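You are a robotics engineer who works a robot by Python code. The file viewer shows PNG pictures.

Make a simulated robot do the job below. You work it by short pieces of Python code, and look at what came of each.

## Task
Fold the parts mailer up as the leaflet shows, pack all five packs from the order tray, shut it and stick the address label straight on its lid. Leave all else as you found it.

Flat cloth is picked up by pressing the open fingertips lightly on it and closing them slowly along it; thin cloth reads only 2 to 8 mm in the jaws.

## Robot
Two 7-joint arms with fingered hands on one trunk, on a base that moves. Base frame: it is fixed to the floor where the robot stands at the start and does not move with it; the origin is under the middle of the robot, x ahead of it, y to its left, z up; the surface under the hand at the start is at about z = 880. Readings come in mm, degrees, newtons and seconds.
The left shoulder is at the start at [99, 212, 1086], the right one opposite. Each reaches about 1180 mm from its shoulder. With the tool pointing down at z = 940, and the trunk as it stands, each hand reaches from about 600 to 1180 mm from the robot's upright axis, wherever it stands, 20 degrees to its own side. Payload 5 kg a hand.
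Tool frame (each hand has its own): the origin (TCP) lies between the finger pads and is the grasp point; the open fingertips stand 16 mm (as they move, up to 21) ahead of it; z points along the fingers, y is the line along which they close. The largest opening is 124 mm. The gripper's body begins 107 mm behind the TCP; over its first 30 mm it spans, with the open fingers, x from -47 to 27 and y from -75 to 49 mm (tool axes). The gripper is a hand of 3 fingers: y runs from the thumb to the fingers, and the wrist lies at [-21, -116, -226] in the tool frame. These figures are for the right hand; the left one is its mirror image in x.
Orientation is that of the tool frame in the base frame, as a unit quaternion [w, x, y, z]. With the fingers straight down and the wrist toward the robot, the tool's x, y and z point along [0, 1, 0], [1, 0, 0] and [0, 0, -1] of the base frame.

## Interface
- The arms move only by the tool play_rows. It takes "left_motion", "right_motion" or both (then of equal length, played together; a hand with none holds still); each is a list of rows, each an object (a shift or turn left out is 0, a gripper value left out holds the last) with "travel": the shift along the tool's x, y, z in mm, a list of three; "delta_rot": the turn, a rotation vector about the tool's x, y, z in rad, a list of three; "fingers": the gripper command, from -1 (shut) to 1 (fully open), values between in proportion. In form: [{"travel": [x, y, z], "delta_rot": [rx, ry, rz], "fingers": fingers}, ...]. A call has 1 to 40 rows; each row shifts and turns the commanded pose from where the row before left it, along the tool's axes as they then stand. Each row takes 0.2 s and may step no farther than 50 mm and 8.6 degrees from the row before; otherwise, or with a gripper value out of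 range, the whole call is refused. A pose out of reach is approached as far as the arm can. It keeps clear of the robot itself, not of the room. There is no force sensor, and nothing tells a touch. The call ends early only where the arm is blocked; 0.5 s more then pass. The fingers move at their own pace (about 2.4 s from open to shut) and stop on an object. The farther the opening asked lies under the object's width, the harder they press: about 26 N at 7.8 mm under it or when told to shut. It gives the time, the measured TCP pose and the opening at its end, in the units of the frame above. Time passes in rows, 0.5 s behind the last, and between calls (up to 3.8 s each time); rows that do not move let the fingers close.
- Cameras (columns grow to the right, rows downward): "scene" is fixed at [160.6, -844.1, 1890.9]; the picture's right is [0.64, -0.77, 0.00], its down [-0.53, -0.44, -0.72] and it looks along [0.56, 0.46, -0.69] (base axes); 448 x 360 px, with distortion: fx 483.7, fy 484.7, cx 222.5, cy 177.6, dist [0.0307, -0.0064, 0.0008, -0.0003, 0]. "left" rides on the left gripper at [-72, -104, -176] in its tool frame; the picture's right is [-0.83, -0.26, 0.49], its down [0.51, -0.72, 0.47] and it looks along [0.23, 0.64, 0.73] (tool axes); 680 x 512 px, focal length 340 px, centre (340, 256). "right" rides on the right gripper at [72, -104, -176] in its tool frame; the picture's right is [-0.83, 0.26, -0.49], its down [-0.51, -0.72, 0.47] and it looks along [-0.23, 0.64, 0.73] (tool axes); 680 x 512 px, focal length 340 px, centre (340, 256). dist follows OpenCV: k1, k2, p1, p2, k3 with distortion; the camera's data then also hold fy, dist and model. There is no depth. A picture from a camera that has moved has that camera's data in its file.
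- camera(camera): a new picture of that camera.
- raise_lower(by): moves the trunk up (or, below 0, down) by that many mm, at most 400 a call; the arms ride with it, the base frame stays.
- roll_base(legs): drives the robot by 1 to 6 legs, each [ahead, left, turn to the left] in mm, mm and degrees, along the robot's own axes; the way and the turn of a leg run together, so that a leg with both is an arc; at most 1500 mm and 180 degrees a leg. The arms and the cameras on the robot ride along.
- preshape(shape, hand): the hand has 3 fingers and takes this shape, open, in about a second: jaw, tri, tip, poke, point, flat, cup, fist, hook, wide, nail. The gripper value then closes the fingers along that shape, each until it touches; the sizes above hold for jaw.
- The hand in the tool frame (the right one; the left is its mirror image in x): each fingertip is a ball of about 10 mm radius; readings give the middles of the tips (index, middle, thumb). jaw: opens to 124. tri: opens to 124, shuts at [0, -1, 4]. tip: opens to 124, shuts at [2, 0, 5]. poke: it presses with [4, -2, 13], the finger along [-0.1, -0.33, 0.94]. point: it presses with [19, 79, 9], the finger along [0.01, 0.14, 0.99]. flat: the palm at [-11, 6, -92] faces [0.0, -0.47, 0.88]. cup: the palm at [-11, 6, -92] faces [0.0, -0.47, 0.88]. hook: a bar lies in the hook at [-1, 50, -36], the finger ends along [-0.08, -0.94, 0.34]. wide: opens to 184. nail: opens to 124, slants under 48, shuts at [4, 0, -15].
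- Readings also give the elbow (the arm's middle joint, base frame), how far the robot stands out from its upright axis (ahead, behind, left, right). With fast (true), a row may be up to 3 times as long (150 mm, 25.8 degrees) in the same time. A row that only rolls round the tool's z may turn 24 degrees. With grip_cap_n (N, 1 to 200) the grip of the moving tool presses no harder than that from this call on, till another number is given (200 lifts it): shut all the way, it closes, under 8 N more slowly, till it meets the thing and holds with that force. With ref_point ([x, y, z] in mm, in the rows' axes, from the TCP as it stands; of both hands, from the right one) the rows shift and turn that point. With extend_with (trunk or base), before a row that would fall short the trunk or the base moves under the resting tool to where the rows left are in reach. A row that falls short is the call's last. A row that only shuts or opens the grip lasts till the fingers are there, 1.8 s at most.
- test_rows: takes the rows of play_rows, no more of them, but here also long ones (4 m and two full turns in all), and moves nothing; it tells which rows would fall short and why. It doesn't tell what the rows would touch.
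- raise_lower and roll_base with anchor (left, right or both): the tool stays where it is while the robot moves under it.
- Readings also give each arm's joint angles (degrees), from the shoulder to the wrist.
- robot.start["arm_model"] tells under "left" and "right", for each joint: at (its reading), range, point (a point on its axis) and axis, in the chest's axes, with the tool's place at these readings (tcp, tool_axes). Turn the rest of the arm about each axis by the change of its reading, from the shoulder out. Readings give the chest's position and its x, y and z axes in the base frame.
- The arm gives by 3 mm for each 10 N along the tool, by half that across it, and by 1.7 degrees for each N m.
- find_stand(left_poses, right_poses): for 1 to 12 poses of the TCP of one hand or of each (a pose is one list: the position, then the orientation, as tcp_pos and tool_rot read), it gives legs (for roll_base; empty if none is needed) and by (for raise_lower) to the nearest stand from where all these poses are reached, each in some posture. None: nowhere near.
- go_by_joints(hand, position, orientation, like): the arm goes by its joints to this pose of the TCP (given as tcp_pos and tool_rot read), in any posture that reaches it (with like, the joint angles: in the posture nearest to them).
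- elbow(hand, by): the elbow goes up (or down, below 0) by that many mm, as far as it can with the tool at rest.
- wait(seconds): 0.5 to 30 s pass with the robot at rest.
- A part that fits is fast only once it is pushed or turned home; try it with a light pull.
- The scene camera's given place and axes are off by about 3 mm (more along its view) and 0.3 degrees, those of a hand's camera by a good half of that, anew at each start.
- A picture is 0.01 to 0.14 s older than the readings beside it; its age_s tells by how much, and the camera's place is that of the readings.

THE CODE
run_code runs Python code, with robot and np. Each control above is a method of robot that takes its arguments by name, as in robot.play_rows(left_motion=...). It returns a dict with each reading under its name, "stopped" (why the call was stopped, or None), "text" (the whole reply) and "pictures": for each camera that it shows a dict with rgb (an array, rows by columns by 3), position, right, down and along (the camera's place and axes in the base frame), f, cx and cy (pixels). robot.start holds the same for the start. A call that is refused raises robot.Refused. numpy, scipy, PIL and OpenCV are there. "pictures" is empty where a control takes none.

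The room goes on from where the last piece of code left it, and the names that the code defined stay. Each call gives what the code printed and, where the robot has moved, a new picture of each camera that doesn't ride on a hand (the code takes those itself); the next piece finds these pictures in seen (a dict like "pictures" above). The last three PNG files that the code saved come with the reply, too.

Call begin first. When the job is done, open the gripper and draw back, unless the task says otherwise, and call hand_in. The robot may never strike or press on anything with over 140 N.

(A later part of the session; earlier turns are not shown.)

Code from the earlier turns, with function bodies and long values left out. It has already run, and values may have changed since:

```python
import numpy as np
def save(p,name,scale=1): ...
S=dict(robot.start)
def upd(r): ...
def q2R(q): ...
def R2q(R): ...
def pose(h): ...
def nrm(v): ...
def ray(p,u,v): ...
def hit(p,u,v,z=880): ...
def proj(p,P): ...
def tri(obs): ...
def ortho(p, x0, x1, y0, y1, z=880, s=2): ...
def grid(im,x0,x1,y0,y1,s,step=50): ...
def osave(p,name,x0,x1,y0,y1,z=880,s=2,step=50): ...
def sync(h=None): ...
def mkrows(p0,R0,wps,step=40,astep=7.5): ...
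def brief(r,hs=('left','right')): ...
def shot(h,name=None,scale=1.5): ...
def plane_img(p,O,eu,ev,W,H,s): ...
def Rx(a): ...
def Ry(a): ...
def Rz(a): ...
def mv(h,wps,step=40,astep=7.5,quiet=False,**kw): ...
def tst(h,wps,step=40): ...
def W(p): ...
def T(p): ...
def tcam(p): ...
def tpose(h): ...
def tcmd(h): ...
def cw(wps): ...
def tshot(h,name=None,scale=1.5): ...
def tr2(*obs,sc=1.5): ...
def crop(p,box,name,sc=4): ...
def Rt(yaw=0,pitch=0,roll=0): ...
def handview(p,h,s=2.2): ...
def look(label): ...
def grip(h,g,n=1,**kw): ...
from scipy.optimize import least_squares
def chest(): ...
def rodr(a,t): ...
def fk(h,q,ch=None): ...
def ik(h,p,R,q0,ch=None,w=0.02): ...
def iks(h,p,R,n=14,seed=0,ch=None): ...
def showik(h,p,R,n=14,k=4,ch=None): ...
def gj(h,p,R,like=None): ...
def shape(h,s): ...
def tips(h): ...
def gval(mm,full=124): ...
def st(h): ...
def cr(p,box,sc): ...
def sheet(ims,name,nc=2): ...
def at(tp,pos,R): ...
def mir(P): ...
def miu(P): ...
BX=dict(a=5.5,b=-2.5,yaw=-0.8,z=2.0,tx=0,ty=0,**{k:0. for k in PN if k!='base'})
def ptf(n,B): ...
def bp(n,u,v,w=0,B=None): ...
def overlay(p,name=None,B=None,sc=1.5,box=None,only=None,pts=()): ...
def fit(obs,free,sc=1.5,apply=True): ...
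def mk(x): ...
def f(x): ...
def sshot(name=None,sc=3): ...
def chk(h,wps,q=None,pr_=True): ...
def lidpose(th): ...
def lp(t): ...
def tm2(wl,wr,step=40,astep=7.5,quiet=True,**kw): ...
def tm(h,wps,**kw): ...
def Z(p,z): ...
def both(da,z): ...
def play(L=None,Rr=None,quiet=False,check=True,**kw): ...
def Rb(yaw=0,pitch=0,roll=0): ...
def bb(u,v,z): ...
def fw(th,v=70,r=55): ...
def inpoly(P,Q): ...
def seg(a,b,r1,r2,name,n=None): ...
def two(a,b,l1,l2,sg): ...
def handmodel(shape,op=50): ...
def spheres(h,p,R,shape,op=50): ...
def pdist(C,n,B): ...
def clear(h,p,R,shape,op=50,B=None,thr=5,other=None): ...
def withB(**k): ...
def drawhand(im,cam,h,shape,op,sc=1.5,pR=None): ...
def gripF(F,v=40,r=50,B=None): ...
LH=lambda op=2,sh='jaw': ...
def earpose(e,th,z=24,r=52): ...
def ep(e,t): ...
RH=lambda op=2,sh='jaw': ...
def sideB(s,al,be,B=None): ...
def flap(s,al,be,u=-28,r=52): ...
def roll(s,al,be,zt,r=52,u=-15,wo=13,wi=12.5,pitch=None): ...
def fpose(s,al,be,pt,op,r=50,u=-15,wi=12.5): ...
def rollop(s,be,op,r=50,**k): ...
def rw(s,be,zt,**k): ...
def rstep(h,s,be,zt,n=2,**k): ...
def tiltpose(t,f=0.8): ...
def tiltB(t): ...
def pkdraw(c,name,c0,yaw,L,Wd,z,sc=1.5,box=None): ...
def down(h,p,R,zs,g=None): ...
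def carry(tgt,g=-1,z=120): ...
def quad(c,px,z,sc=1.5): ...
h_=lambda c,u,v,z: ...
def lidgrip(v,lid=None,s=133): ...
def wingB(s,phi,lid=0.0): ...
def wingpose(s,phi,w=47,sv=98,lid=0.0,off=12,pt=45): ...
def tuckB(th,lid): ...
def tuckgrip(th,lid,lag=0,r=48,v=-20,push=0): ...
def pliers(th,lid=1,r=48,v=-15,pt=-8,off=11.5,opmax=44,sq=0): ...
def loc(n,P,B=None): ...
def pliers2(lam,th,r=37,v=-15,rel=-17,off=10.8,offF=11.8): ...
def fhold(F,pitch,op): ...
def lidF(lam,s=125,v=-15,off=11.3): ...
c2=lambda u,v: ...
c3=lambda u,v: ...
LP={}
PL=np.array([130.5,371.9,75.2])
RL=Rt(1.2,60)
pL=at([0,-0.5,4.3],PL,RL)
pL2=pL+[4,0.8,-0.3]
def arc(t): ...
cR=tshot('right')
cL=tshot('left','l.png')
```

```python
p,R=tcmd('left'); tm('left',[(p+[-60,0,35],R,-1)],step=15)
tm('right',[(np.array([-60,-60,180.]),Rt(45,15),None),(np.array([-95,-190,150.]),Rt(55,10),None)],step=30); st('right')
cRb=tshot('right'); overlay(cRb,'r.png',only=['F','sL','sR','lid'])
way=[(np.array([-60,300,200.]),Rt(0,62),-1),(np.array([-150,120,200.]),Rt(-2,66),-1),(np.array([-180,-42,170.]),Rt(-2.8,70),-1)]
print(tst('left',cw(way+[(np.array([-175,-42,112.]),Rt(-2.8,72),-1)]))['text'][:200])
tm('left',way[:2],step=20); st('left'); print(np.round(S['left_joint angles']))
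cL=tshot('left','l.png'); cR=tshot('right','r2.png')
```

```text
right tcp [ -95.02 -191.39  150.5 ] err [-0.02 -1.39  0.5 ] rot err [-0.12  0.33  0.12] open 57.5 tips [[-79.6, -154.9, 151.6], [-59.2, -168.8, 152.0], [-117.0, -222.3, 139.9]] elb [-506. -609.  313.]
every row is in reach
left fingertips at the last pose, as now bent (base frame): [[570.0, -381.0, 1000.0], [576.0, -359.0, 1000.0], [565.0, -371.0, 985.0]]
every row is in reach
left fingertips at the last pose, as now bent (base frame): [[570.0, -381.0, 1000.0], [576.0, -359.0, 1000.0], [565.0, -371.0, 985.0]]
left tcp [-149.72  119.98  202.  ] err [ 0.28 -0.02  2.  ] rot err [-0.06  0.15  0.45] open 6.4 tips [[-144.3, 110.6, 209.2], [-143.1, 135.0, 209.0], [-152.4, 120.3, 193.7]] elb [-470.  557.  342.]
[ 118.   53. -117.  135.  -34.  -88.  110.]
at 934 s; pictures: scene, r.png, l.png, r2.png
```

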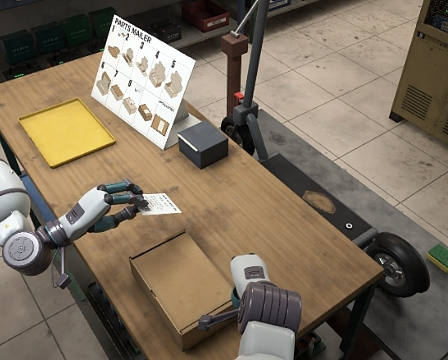

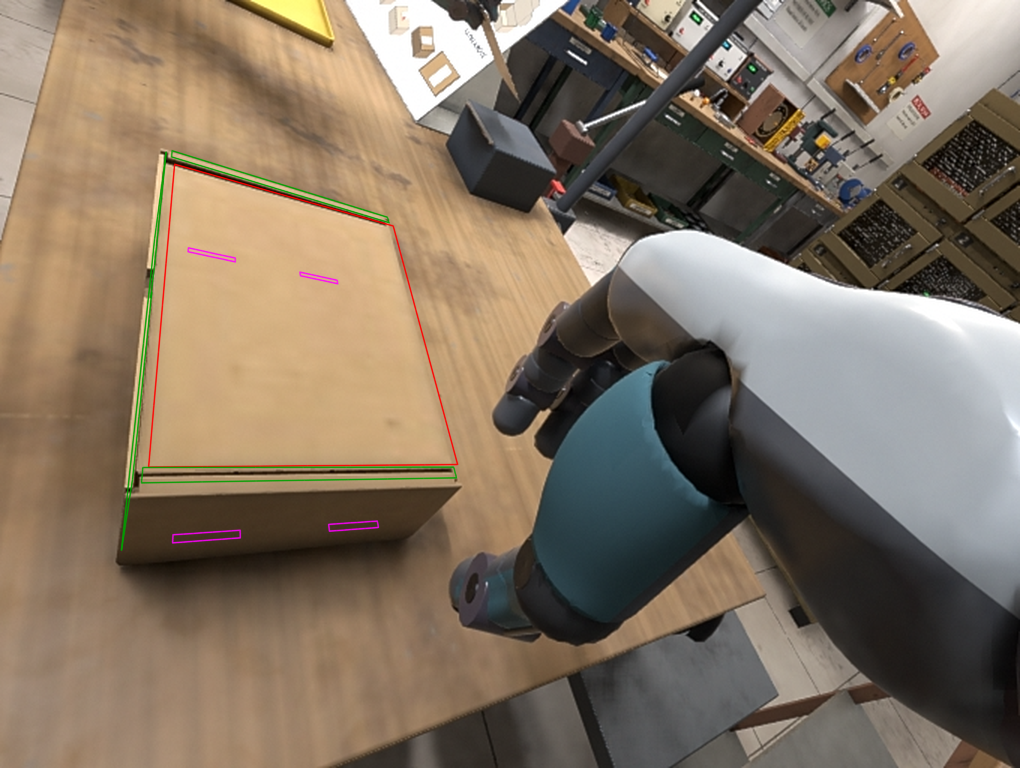

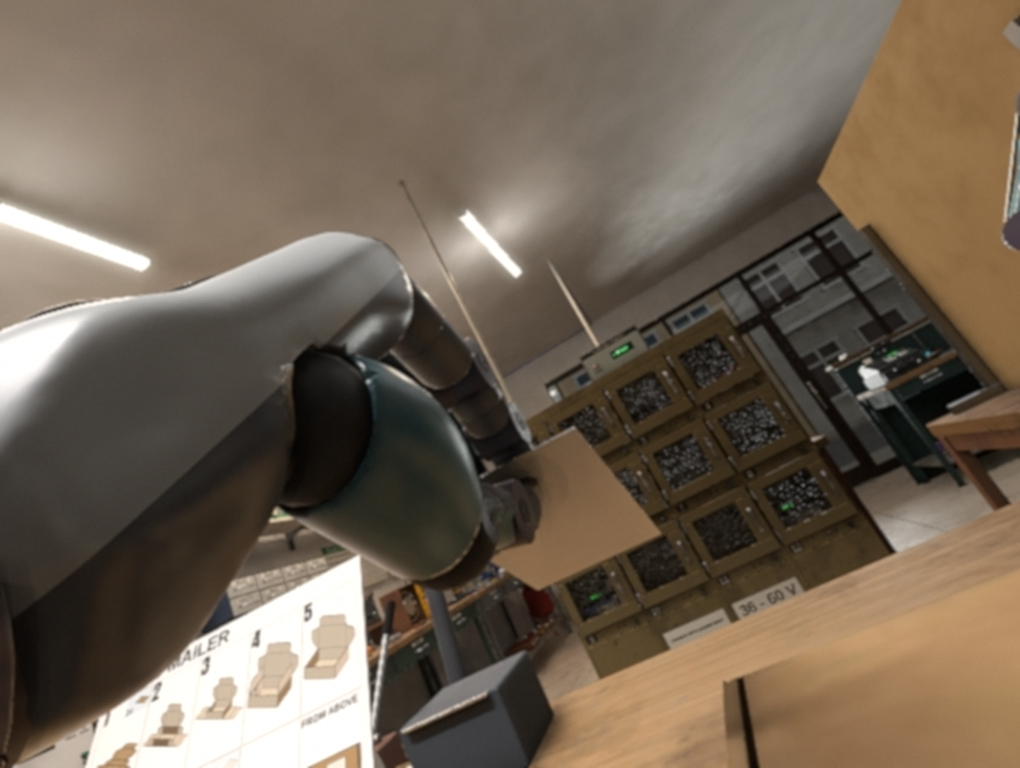

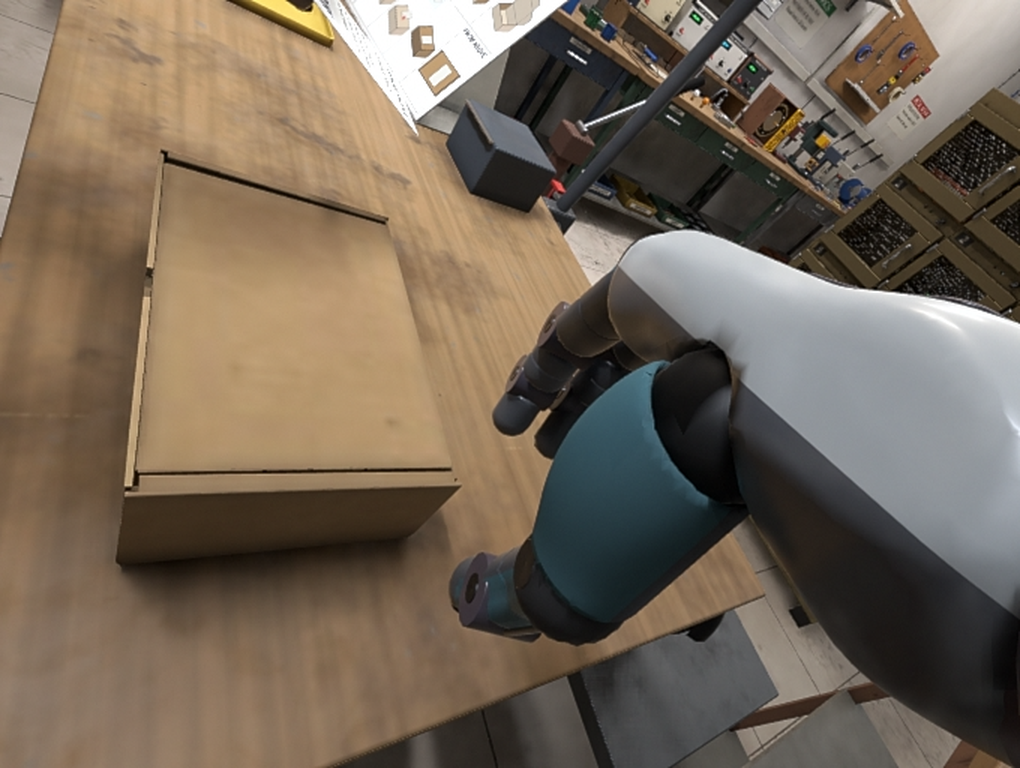

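```python
fit([(cRb,'oR',78,-193,460,486),(cRb,'oL',78,193,388,218),(cRb,'oL',-78,193,163,151),(cRb,'oR',-78,-193,125,489),(cRb,'oR',-78,-119,118,562),(cRb,'oR',78,-119,405,538)],['a','b','yaw'])
BXr=dict(BX)
for n,u,v in (('lid front-right',140,471),('lid back-right',452,469),('lid back-left',387,224),('lid front-left',166,164)):
    print(n,loc('base',h_(cRb,u,v,75 if 'back' in n else 73)))
Rl=Rb(0,70); pl=bb(-42,-18,158)
tm('left',[(pl+[0,60,25],Rb(0,68),-1),(pl,Rl,-1)],step=15); st('left'); print(np.round(S['left_joint angles']))
cL=tshot('left','l.png'); cR=tshot('right','r.png'); cS=sshot(); overlay(cS,'s.png',sc=6,box=(110,200,260,355),only=['x'])
```

```text
{'a': -136.4, 'b': -27.1, 'yaw': -2.8} res [[2.0, -3.0], [3.0, 3.0], [-1.0, -0.0], [-1.0, 2.0], [-4.0, -1.0], [5.0, -3.0]]
lid front-right [ -73.51 -108.89   71.5 ]
lid back-right [  74.21 -109.58   73.5 ]
lid back-left [ 73.5  113.38  73.5 ]
lid front-left [-75.18 109.59  71.5 ]
left tcp [-178.4   -43.82  158.6 ] err [ 0.79 -0.77  0.6 ] rot err [-0.11 -0.25  0.17] open 5.9 tips [[-173.8, -53.2, 166.2], [-171.2, -29.4, 164.5], [-180.7, -44.8, 150.6]] elb [-378.  414.  244.]
[ 103.   32. -109.  127.  -42. -102.  100.]
at 938 s; pictures: scene, l.png, r.png, s.png
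```

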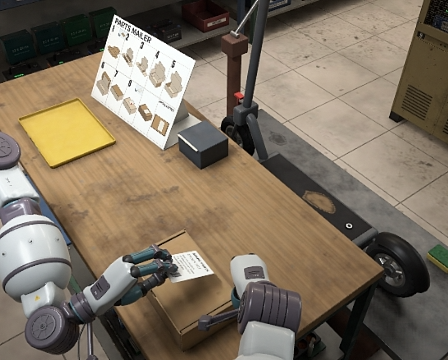

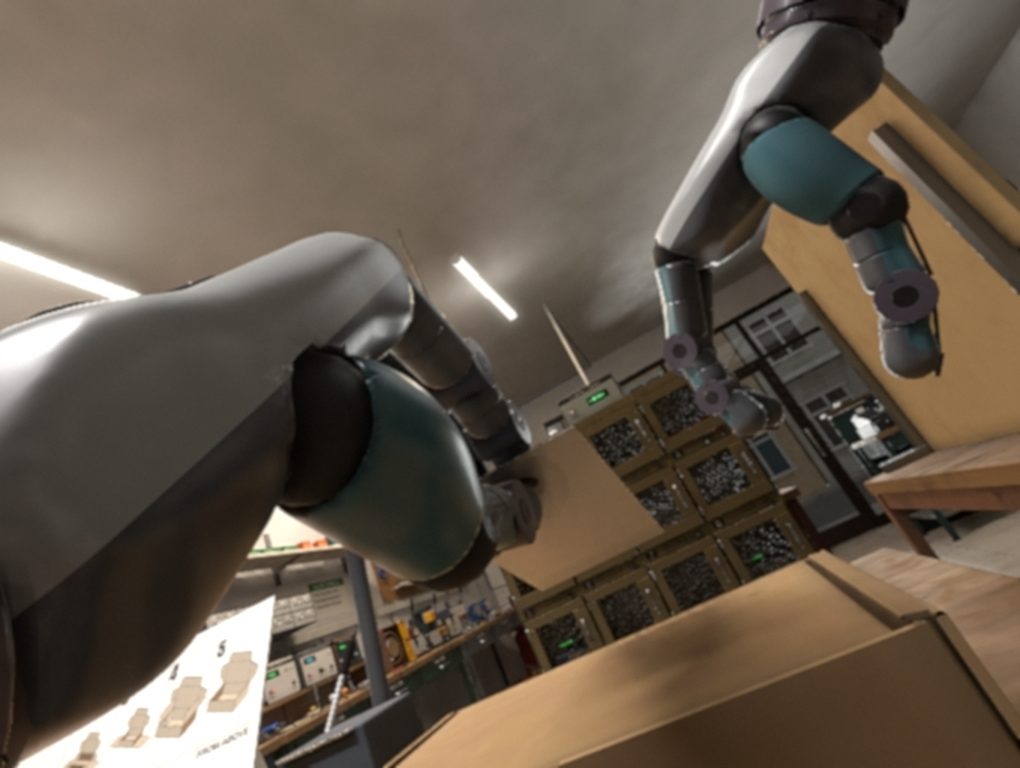

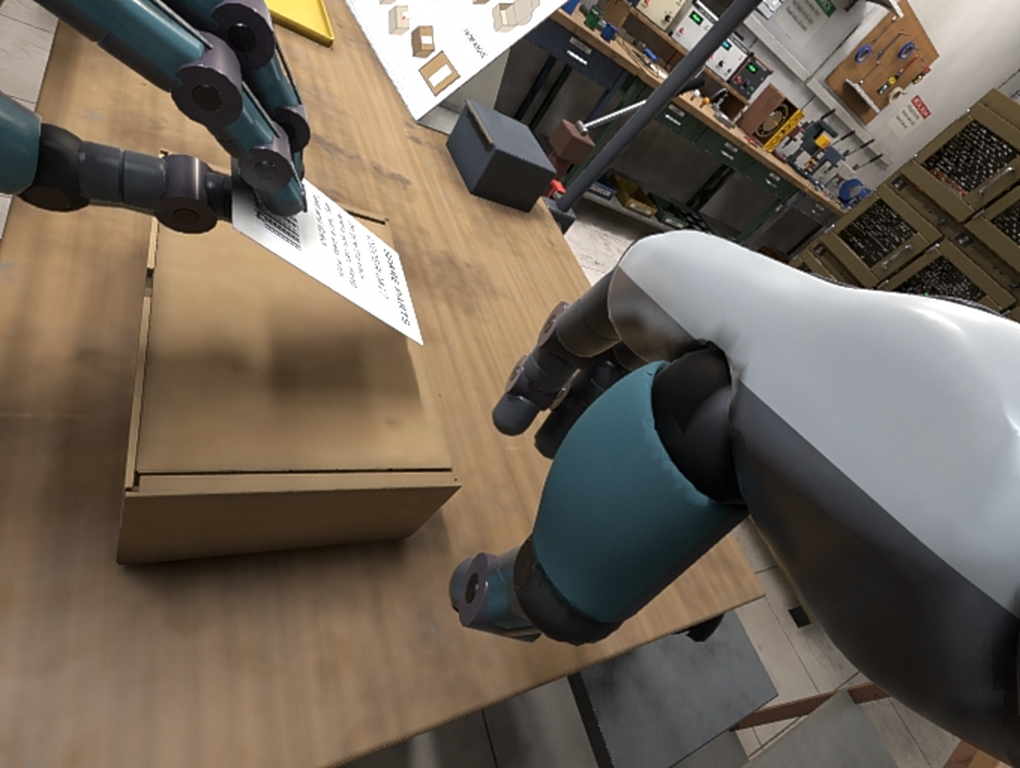

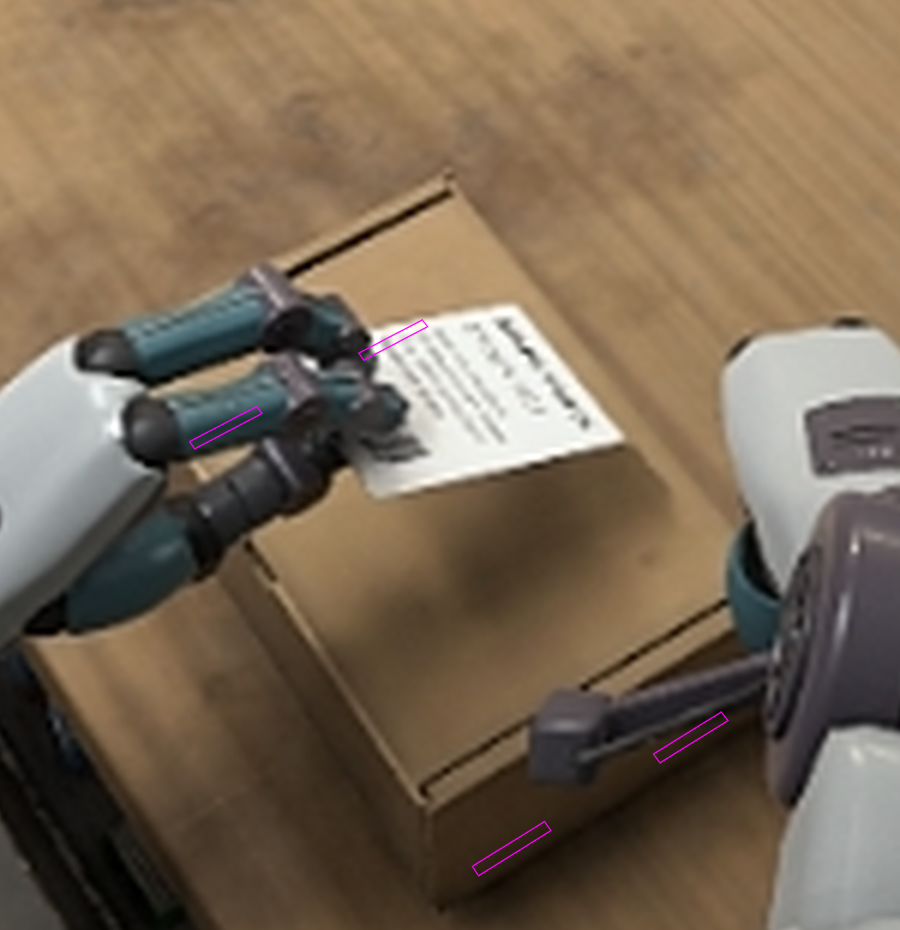

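```python
LL,LW=115.0,77.5
LC={'NL':(-LL/2,LW/2,0),'NR':(-LL/2,-LW/2,0),'FR':(LL/2,-LW/2,0),'FL':(LL/2,LW/2,0)}
def labfit(obs,x0=None,flat=False):
    def pose_(x): return (Rz(x[3])@Ry(x[4])@Rx(x[5]),x[:3])
    def f(x):
        R,t=pose_(x); return np.concatenate([((proj(c,R@np.array(LC[k])+t)[0]+.5)*1.5-.5)-[u,v] for c,k,u,v in obs])
    s=least_squares(f,x0 if x0 is not None else [-135,-45,135,-3,20,0]); R,t=pose_(s.x)
    print('centre',np.round(loc('base',t),1),'yaw-box %.1f tilt %.1f roll %.1f'%(s.x[3]-BX['yaw'],s.x[4],s.x[5]),'res',np.round(s.fun.reshape(-1,2)).tolist())
    print({k:np.round(loc('base',R@np.array(v)+t)+[0,0,1.5],1).tolist() for k,v in LC.items()})
    return R,t
sS=lambda u,v:((u/6+110)*1.5,(v/6+200)*1.5)
oR_=[(cR,'NR',233,226),(cR,'FR',423,345),(cR,'FL',399,254)]; oL_=[(cL,'NR',575,426),(cL,'FR',664,531),(cL,'FL',541,591)]
oS_=[(cS,'NR',*sS(377,498)),(cS,'FR',*sS(626,440)),(cS,'FL',*sS(516,304))]
Rlab,tlab=labfit(oR_+oL_); labfit(oR_+oL_+oS_); labfit(oL_); labfit(oR_)
p,R=tpose('left'); print('in tool',R.T@(tlab-p),np.round(R.T@Rlab,3))
print([np.round(Rlab.T@(np.array(q)-tlab),1) for q in tips('left')])
```

```text
centre [ -3.8 -17.4 141.2] yaw-box 0.7 tilt 25.1 roll 0.0 res [[-1.0, -0.0], [2.0, -0.0], [-0.0, -3.0], [-0.0, -0.0], [2.0, 1.0], [1.0, 1.0]]
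{'NL': [-56.4, 20.7, 167.1], 'NR': [-55.4, -56.8, 167.0], 'FR': [48.7, -55.5, 118.3], 'FL': [47.8, 22.0, 118.3]}
centre [ -3.7 -17.4 141.2] yaw-box 0.7 tilt 25.1 roll 0.0 res [[-0.0, -0.0], [3.0, 0.0], [0.0, -2.0], [-0.0, -0.0], [2.0, 1.0], [1.0, 1.0], [-2.0, 1.0], [-1.0, 0.0], [-2.0, -1.0]]
{'NL': [-56.2, 20.7, 167.0], 'NR': [-55.3, -56.8, 167.0], 'FR': [48.9, -55.6, 118.3], 'FL': [47.9, 21.9, 118.3]}
centre [ -0.4 -16.5 141.9] yaw-box 1.1 tilt 25.1 roll -0.1 res [[0.0, 0.0], [0.0, 0.0], [0.0, 0.0]]
{'NL': [-53.2, 21.3, 167.6], 'NR': [-51.7, -56.2, 167.8], 'FR': [52.4, -54.3, 119.1], 'FL': [50.9, 23.2, 118.9]}
centre [ -1.9 -12.8 136.6] yaw-box -0.5 tilt 24.8 roll -0.3 res [[0.0, -0.0], [0.0, -0.0], [-0.0, -0.0]]
{'NL': [-53.9, 26.4, 162.1], 'NR': [-54.4, -51.1, 162.4], 'FR': [50.0, -51.9, 114.2], 'FL': [50.5, 25.6, 113.8]}
in tool [ 1.23 -2.38 40.51] [[ 0.01  1.    0.  ]
 [-0.09 -0.    1.  ]
 [ 1.   -0.01  0.09]]
[array([-39.3, -10.1,   7.7]), array([-37.1,  13.8,   6.8]), array([-39.2,  -1.9,  -9.6])]
at 938 s; pictures: none, as the robot has not moved
```

```python
p,R=tpose('left'); T_t=R.T@(tlab-p); R_t=R.T@Rlab
def labhand(zfar,tilt=23,u=58.3,v=-18,dyaw=0):
    Rl_=Rz(BX['yaw']+dyaw)@Ry(tilt); c=bb(u,v,zfar)-Rl_@np.array([LL/2,0,0]); Rh_=Rl_@R_t.T
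    return c-Rh_@T_t,Rh_
pl,Rl=labhand(81); print(pl,clear('left',*labhand(76),'jaw',3,thr=14))
shape('right','poke'); st('right'); p,R=tpose('right'); PK_T=R.T@(np.array(tips('right')[0])-p); print('poke tip',PK_T,[np.round(R.T@(np.array(q)-p)) for q in tips('right')])
tm('left',[(pl+[0,0,12],Rl,-1),(pl,Rl,-1)],step=8); st('left'); print(np.round(S['left_joint angles']))
cL=tshot('left','l.png'); cR=tshot('right','r.png')
```

```text
[-169.77  -44.37  118.04] t2-F:9 t3-F:13 t2-lid:7 t3-lid:9 t2-tuck:11 t3-tuck:13
right tcp [ -95.1  -191.92  150.5 ] err [-0.1  -1.92  0.5 ] rot err [-0.01  0.3   0.23] open 0.0 tips [[-93.9, -184.0, 146.7], [-91.5, -209.2, 203.5], [-112.0, -190.8, 192.7]] elb [-503. -610.  316.]
poke tip [3.5 6.4 5. ] [array([4., 6., 5.]), array([-13.,  -3., -54.]), array([ 15.,  -1., -43.])]
left tcp [-167.83  -45.53  119.9 ] err [ 1.94 -1.16  1.86] rot err [-0.25  0.06  0.21] open 5.9 tips [[-163.5, -54.9, 127.8], [-160.7, -31.2, 126.0], [-169.8, -46.6, 111.8]] elb [-392.  417.  196.]
[  97.   32. -108.  122.  -49.  -99.  102.]
at 941 s; pictures: scene, l.png, r.png
```

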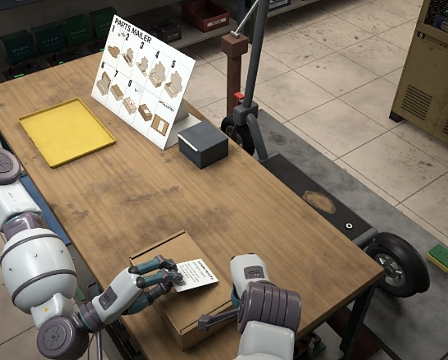

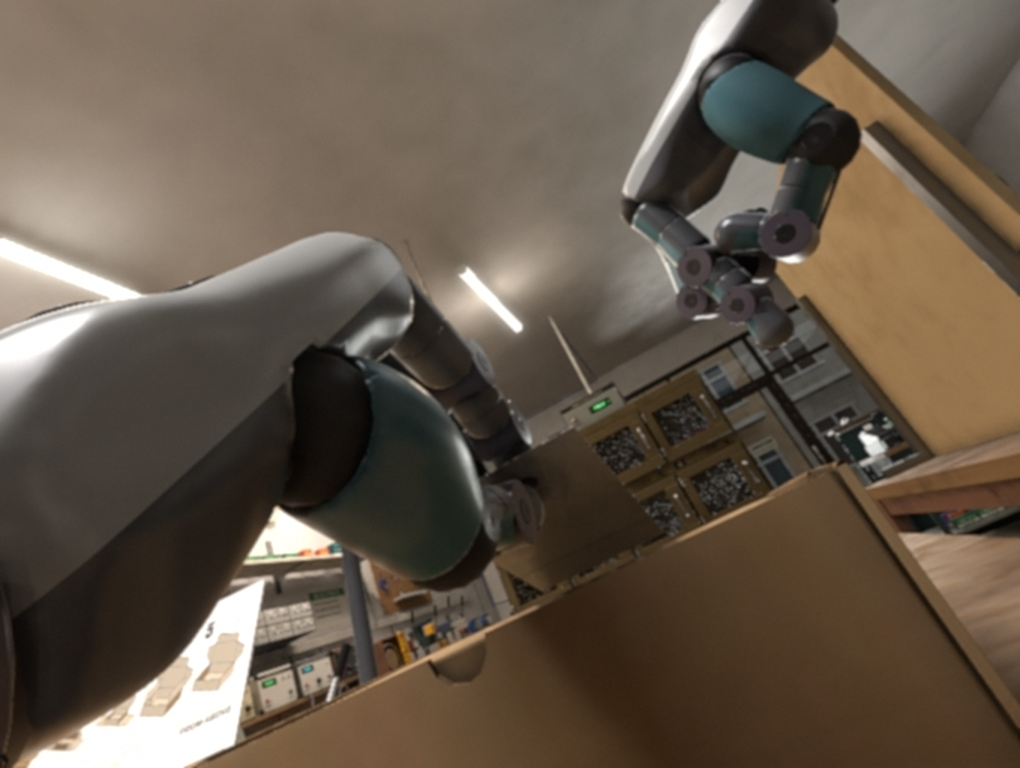

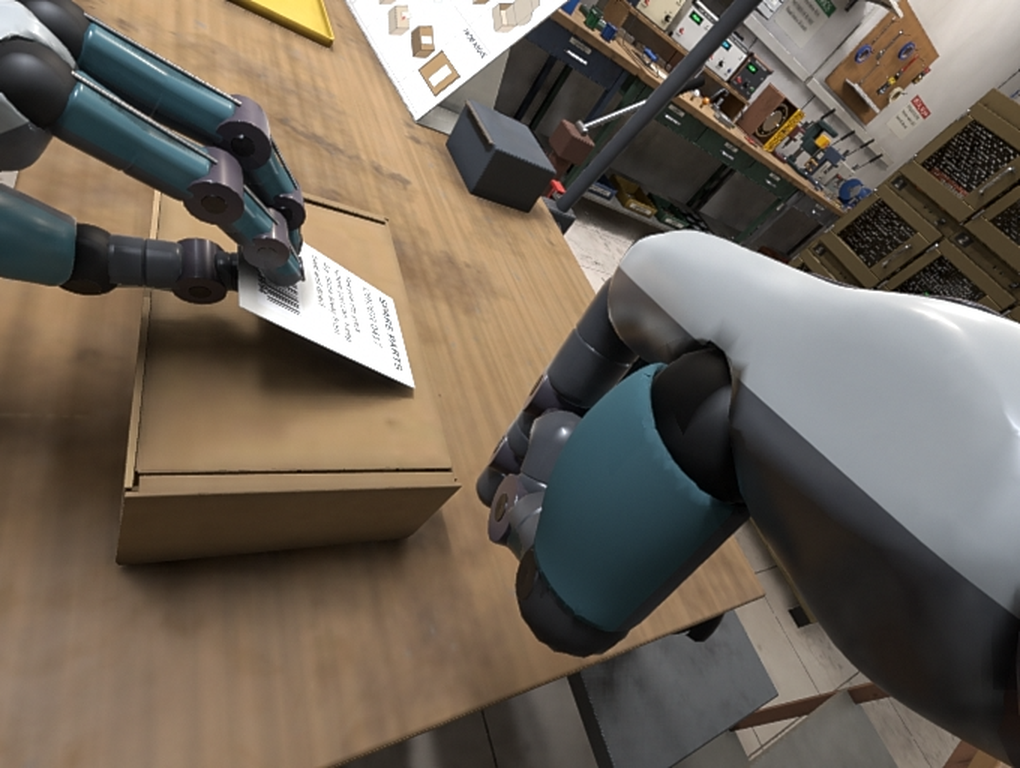

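```python
oR_=[(cR,'NR',240,305),(cR,'FR',414,388),(cR,'FL',393,298)]; oL_=[(cL,'NR',577,428),(cL,'FR',665,534),(cL,'FL',545,592)]
Rlab,tlab=labfit(oR_+oL_,x0=[-135,-45,105,-3,23,0]); labfit(oR_,x0=[-135,-45,105,-3,23,0])
Rk=Rb(58,8)
def poke(u,v,z): return at(PK_T,bb(u,v,z),Rk)
for z in (120,90): print(clear('right',poke(47,-18,z),Rk,'tip',0,thr=15,other=('left',*labhand(76),'jaw',14)))
print(tst('right',cw([(poke(47,-60,150),Rk),(poke(47,-18,120),Rk),(poke(47,-18,88),Rk),(poke(-45,-18,86),Rk)]))['text'][:60])
```

```text
centre [  7.2 -19.5 102.2] yaw-box 0.2 tilt 23.4 roll 0.3 res [[-1.0, 2.0], [2.0, 1.0], [1.0, 0.0], [-2.0, -1.0], [2.0, 0.0], [-3.0, 1.0]]
{'NL': [-45.7, 19.1, 126.7], 'NR': [-45.5, -58.4, 126.4], 'FR': [60.0, -58.0, 80.7], 'FL': [59.9, 19.5, 81.1]}
centre [  8.  -16.1  99.6] yaw-box 0.0 tilt 23.7 roll 0.5 res [[0.0, 0.0], [0.0, -0.0], [-0.0, 0.0]]
{'NL': [-44.5, 22.6, 124.5], 'NR': [-44.7, -54.9, 123.9], 'FR': [60.6, -54.8, 77.7], 'FL': [60.8, 22.7, 78.3]}

i3-lid:13 iT-lid:4 t3-lid:9 tT-lid:3
every row is in reach
right fingertips at the last pose, as now bent (base frame): [[554.0, -374.0, 966.0], [555.0, -395.0, 1026.0], [542.0, -379.0, 1019.0]]
every row is in reach
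right fingertips at the last pose, as
at 941 s; pictures: scene
```

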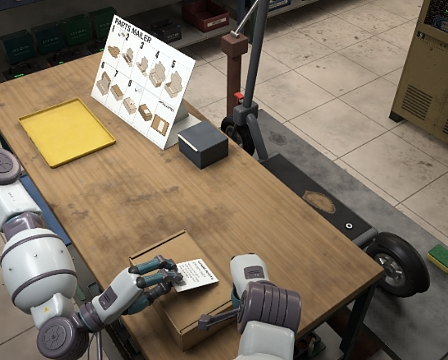

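```python
pl2=pl+[-2,0.5,-6.5]
tm('left',[(pl2,Rl,-1,3)],step=5); st('left')
cL=tshot('left','l2.png'); cR=tshot('right'); overlay(cR,'r2.png',only=['x'],sc=4,box=(80,110,330,330))
tm('right',[(poke(47,-70,150),Rk),(poke(47,-18,125),Rk),(poke(47,-18,100),Rk)],step=20); st('right')
cR=tshot('right','r.png')
```

```text
left tcp [-170.93  -45.03  113.6 ] err [ 0.84 -1.16  2.06] rot err [-0.1   0.02  0.01] open 5.9 tips [[-166.7, -54.5, 121.4], [-163.8, -30.7, 119.7], [-172.9, -46.0, 105.5]] elb [-389.  414.  197.]
right tcp [-90.29 -55.36 104.9 ] err [ 1.17 -0.13  0.84] rot err [ 0.12  0.39 -0.14] open 0.0 tips [[-92.4, -51.8, 100.8], [-86.0, -72.4, 160.7], [-101.9, -60.4, 154.6]] elb [-429. -538.  297.]
at 944 s; pictures: scene, l2.png, r2.png, r.png
```

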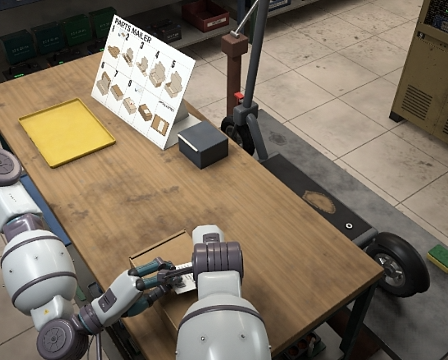

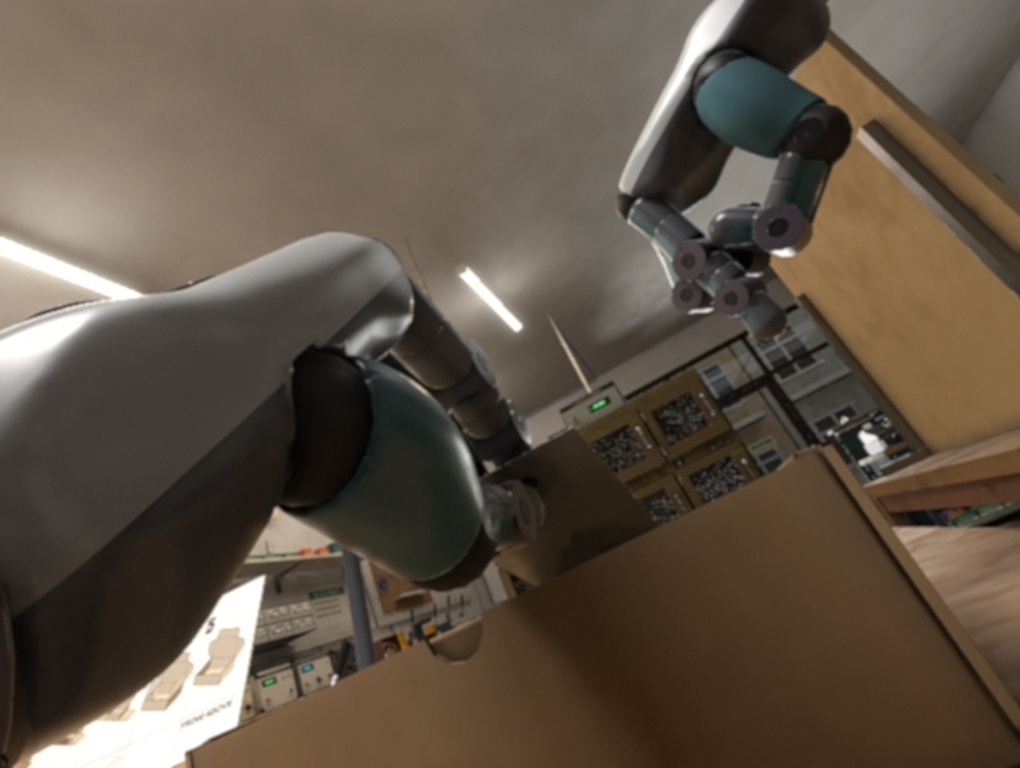

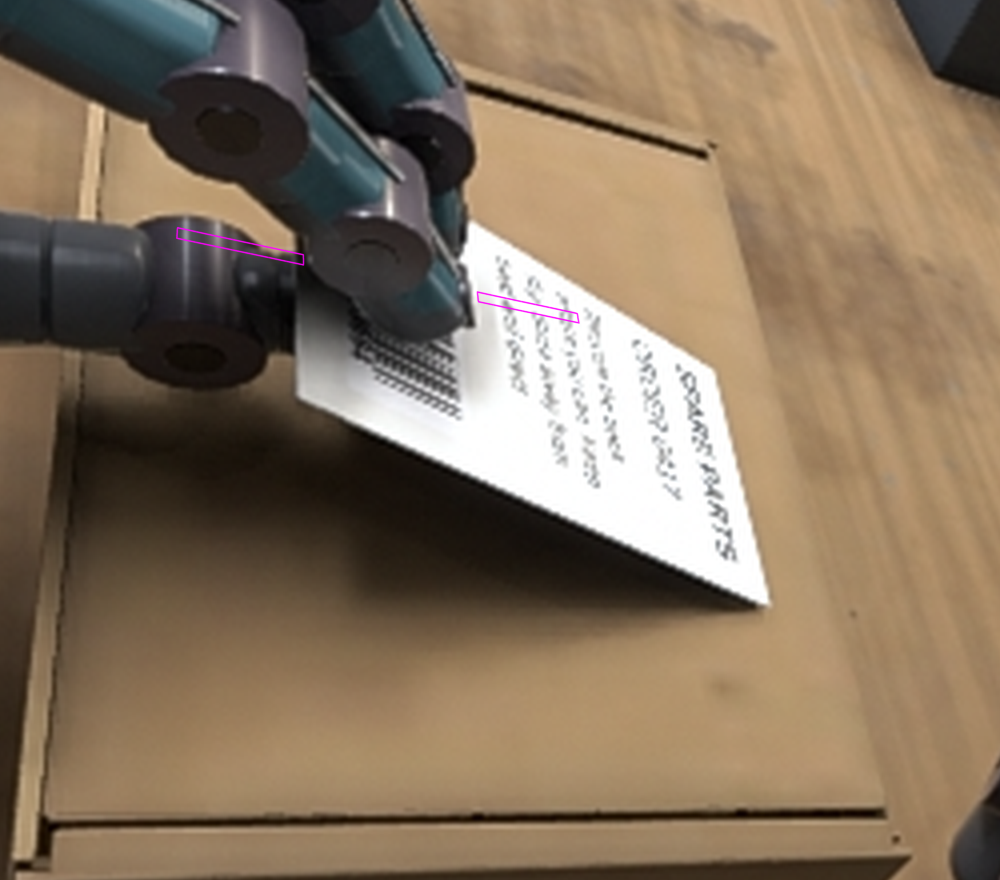

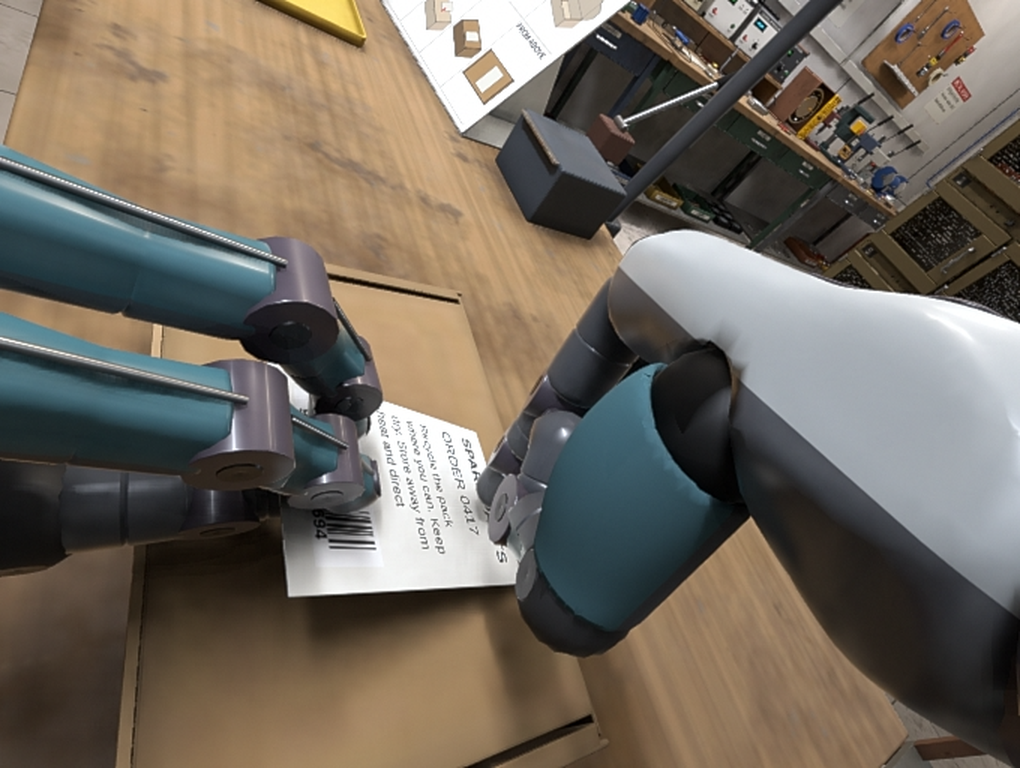

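```python
for z in (95,92,90,88,86.5):
    tm('right',[(poke(52.5,-14,z),Rk,None,2)],step=5); print(z,np.round(tpose('right')[0]-tcmd('right')[0],1),np.round(loc('base',tips('right')[0])+[0,0,1.5],1),np.round(tpose('left')[0],1))
cR=tshot('right','r.png'); cL=tshot('left','l.png')
```

```text
95 [-0.3  1.2 -0.4] [ 49.2 -17.3  94.6] [-171.   -45.3  113.1]
92 [-0.7 -0.4 -0.5] [ 48.8 -18.8  91.5] [-171.   -45.3  113.1]
90 [-0.8 -0.2  1. ] [ 48.7 -18.6  91. ] [-171.2  -45.4  113.3]
88 [0.4 0.6 2.4] [ 49.8 -17.8  90.4] [-171.3  -45.3  113.2]
86.5 [0.2 0.4 3.5] [ 49.7 -18.   90. ] [-171.3  -45.3  113.1]
at 948 s; pictures: scene, r.png, l.png
```

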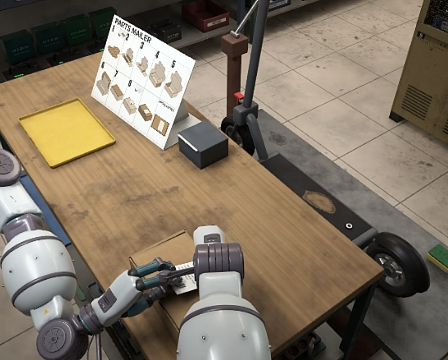

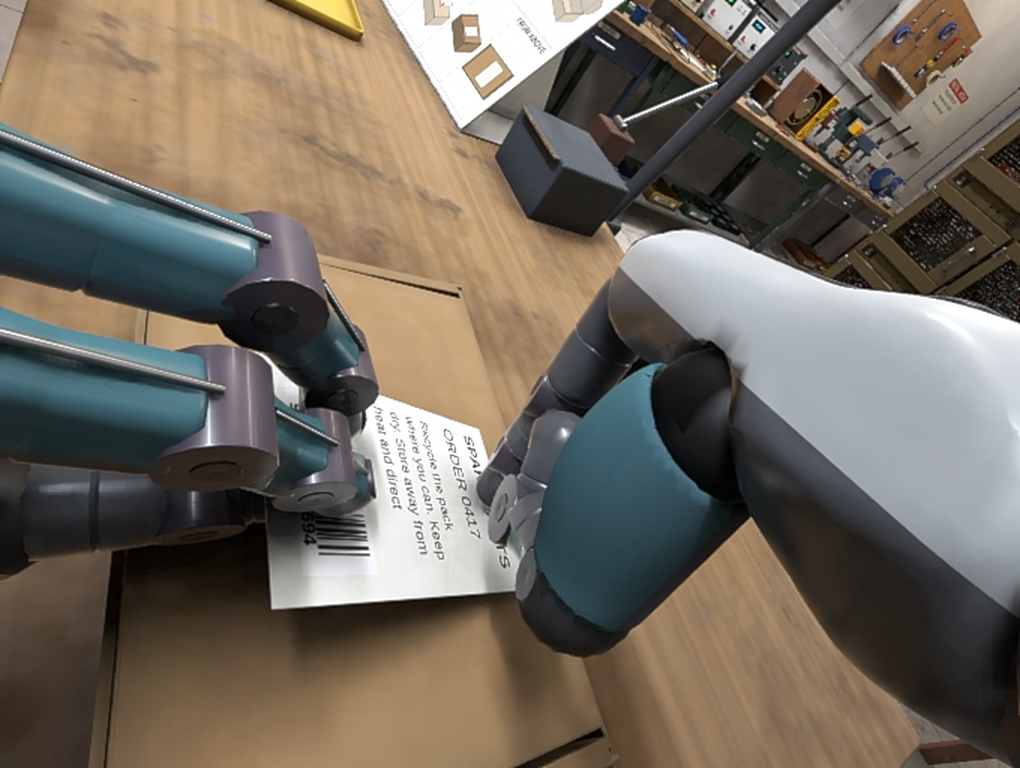

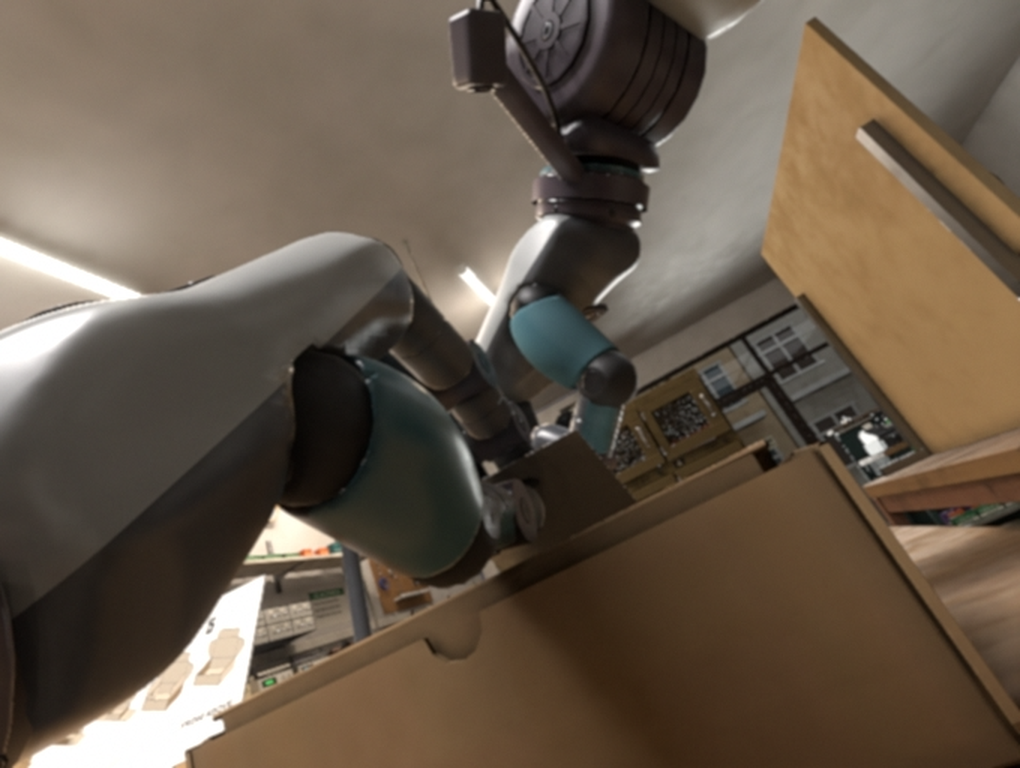

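```python
grip('left',gval(16),3); st('left'); st('right')
cR=tshot('right','r.png'); cL=tshot('left','l.png')
cS=sshot(); overlay(cS,'s.png',sc=6,box=(110,200,260,355),only=['x'])
```

```text
left tcp [-171.05  -45.37  113.1 ] err [ 0.72 -1.5   1.56] rot err [-0.25 -0.05  0.09] open 17.8 tips [[-162.2, -54.5, 128.5], [-160.1, -30.2, 126.8], [-174.1, -45.4, 92.6]] elb [-392.  414.  198.]
right tcp [-85.88 -50.51  92.2 ] err [-0.12  0.99  1.64] rot err [ 0.34  0.35 -0.13] open 0.0 tips [[-89.6, -46.1, 88.0], [-81.7, -67.8, 147.9], [-99.5, -56.0, 141.0]] elb [-427. -530.  292.]
at 951 s; pictures: scene, r.png, l.png, s.png
```

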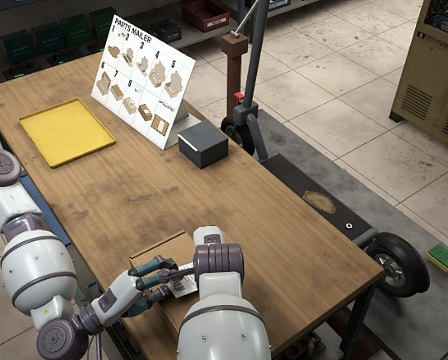

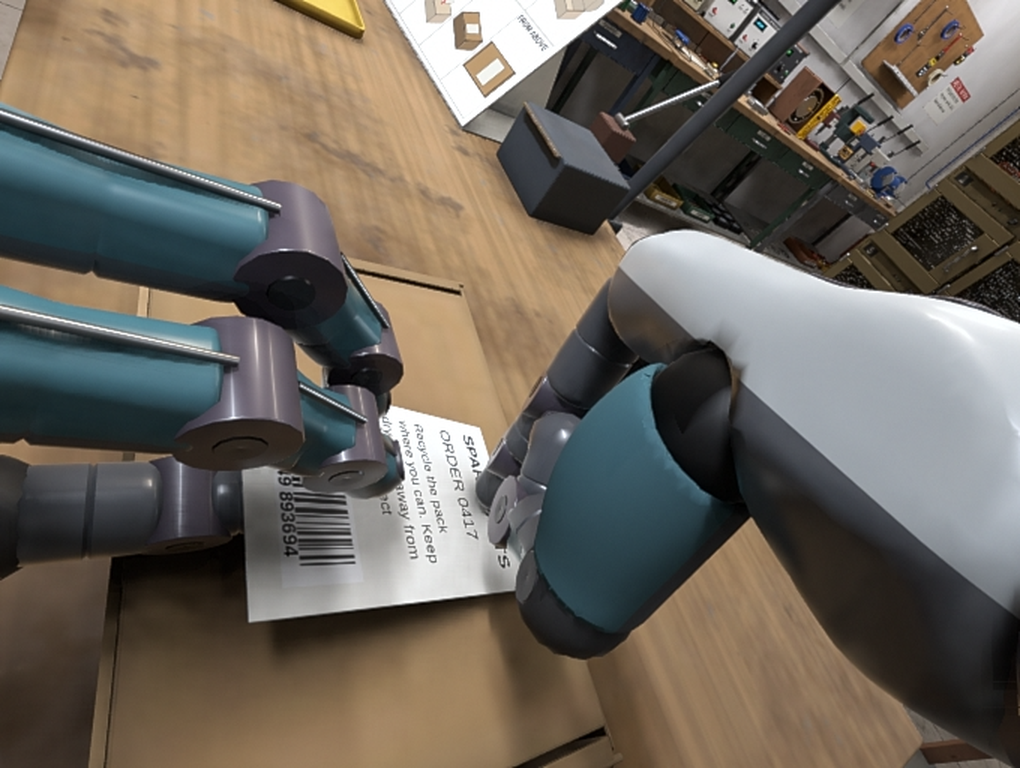

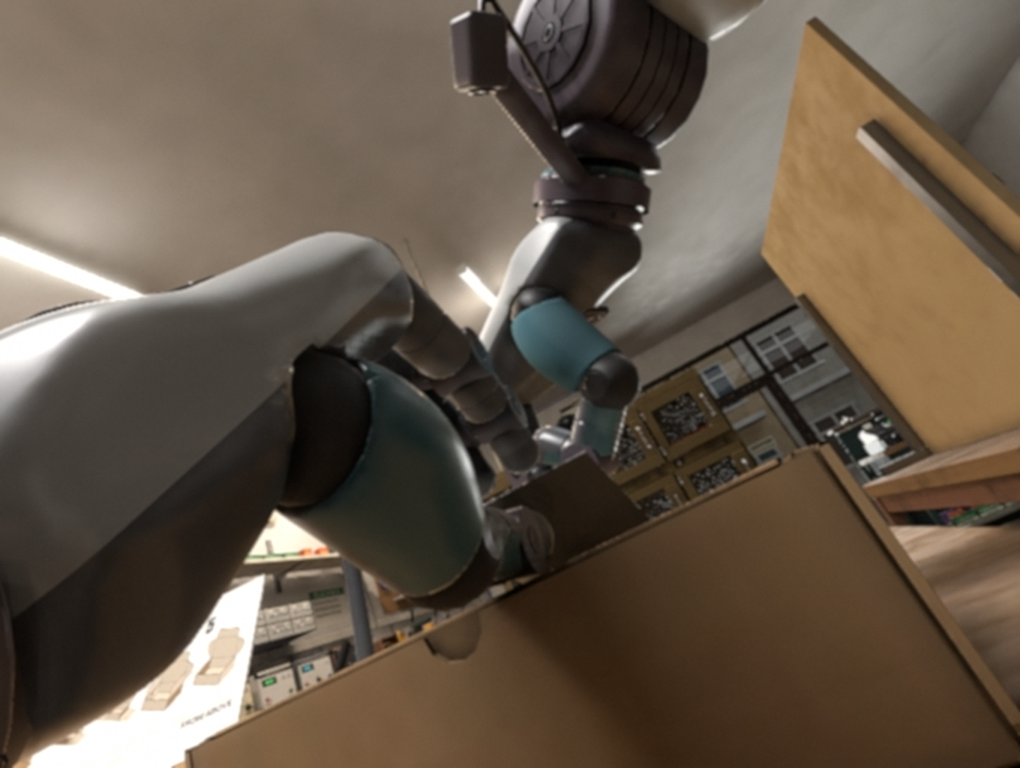

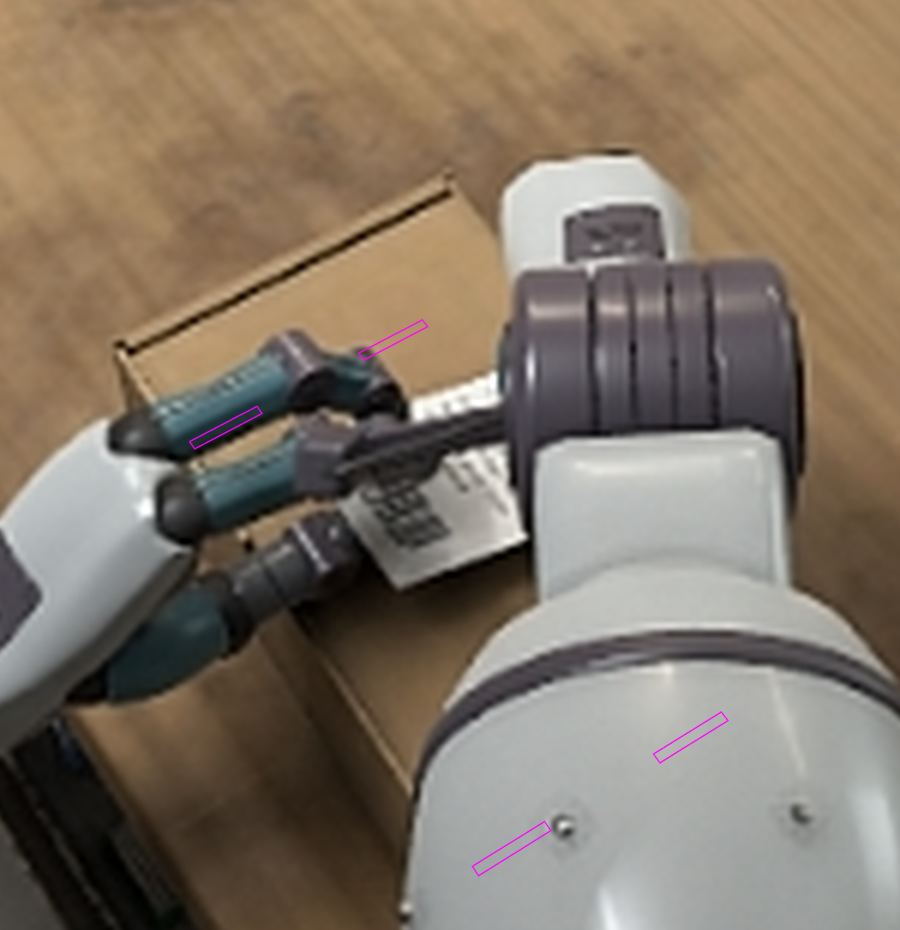

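```python
p,R=tcmd('left'); d=Rz(BX['yaw'])@np.array([-1,0,0.])
tm('left',[(p+d*12+[0,0,2],R,None),(p+d*25+[0,0,3],R,None),(p+d*45+[0,0,4],R,None)],step=4); st('left'); st('right')
cR=tshot('right','r.png'); cL=tshot('left','l.png')
```

```text
left tcp [-215.26  -43.08  117.  ] err [ 1.45 -1.43  1.46] rot err [-0.22  0.13  0.02] open 16.5 tips [[-206.3, -52.2, 132.4], [-204.3, -27.9, 130.7], [-218.4, -42.5, 98.1]] elb [-420.  427.  153.]
right tcp [-84.7  -51.16  91.8 ] err [1.06 0.34 1.24] rot err [ 0.23  0.37 -0.14] open 0.0 tips [[-86.3, -47.3, 88.6], [-80.5, -68.3, 147.5], [-96.9, -55.8, 141.1]] elb [-427. -530.  292.]
at 954 s; pictures: scene, r.png, l.png
```

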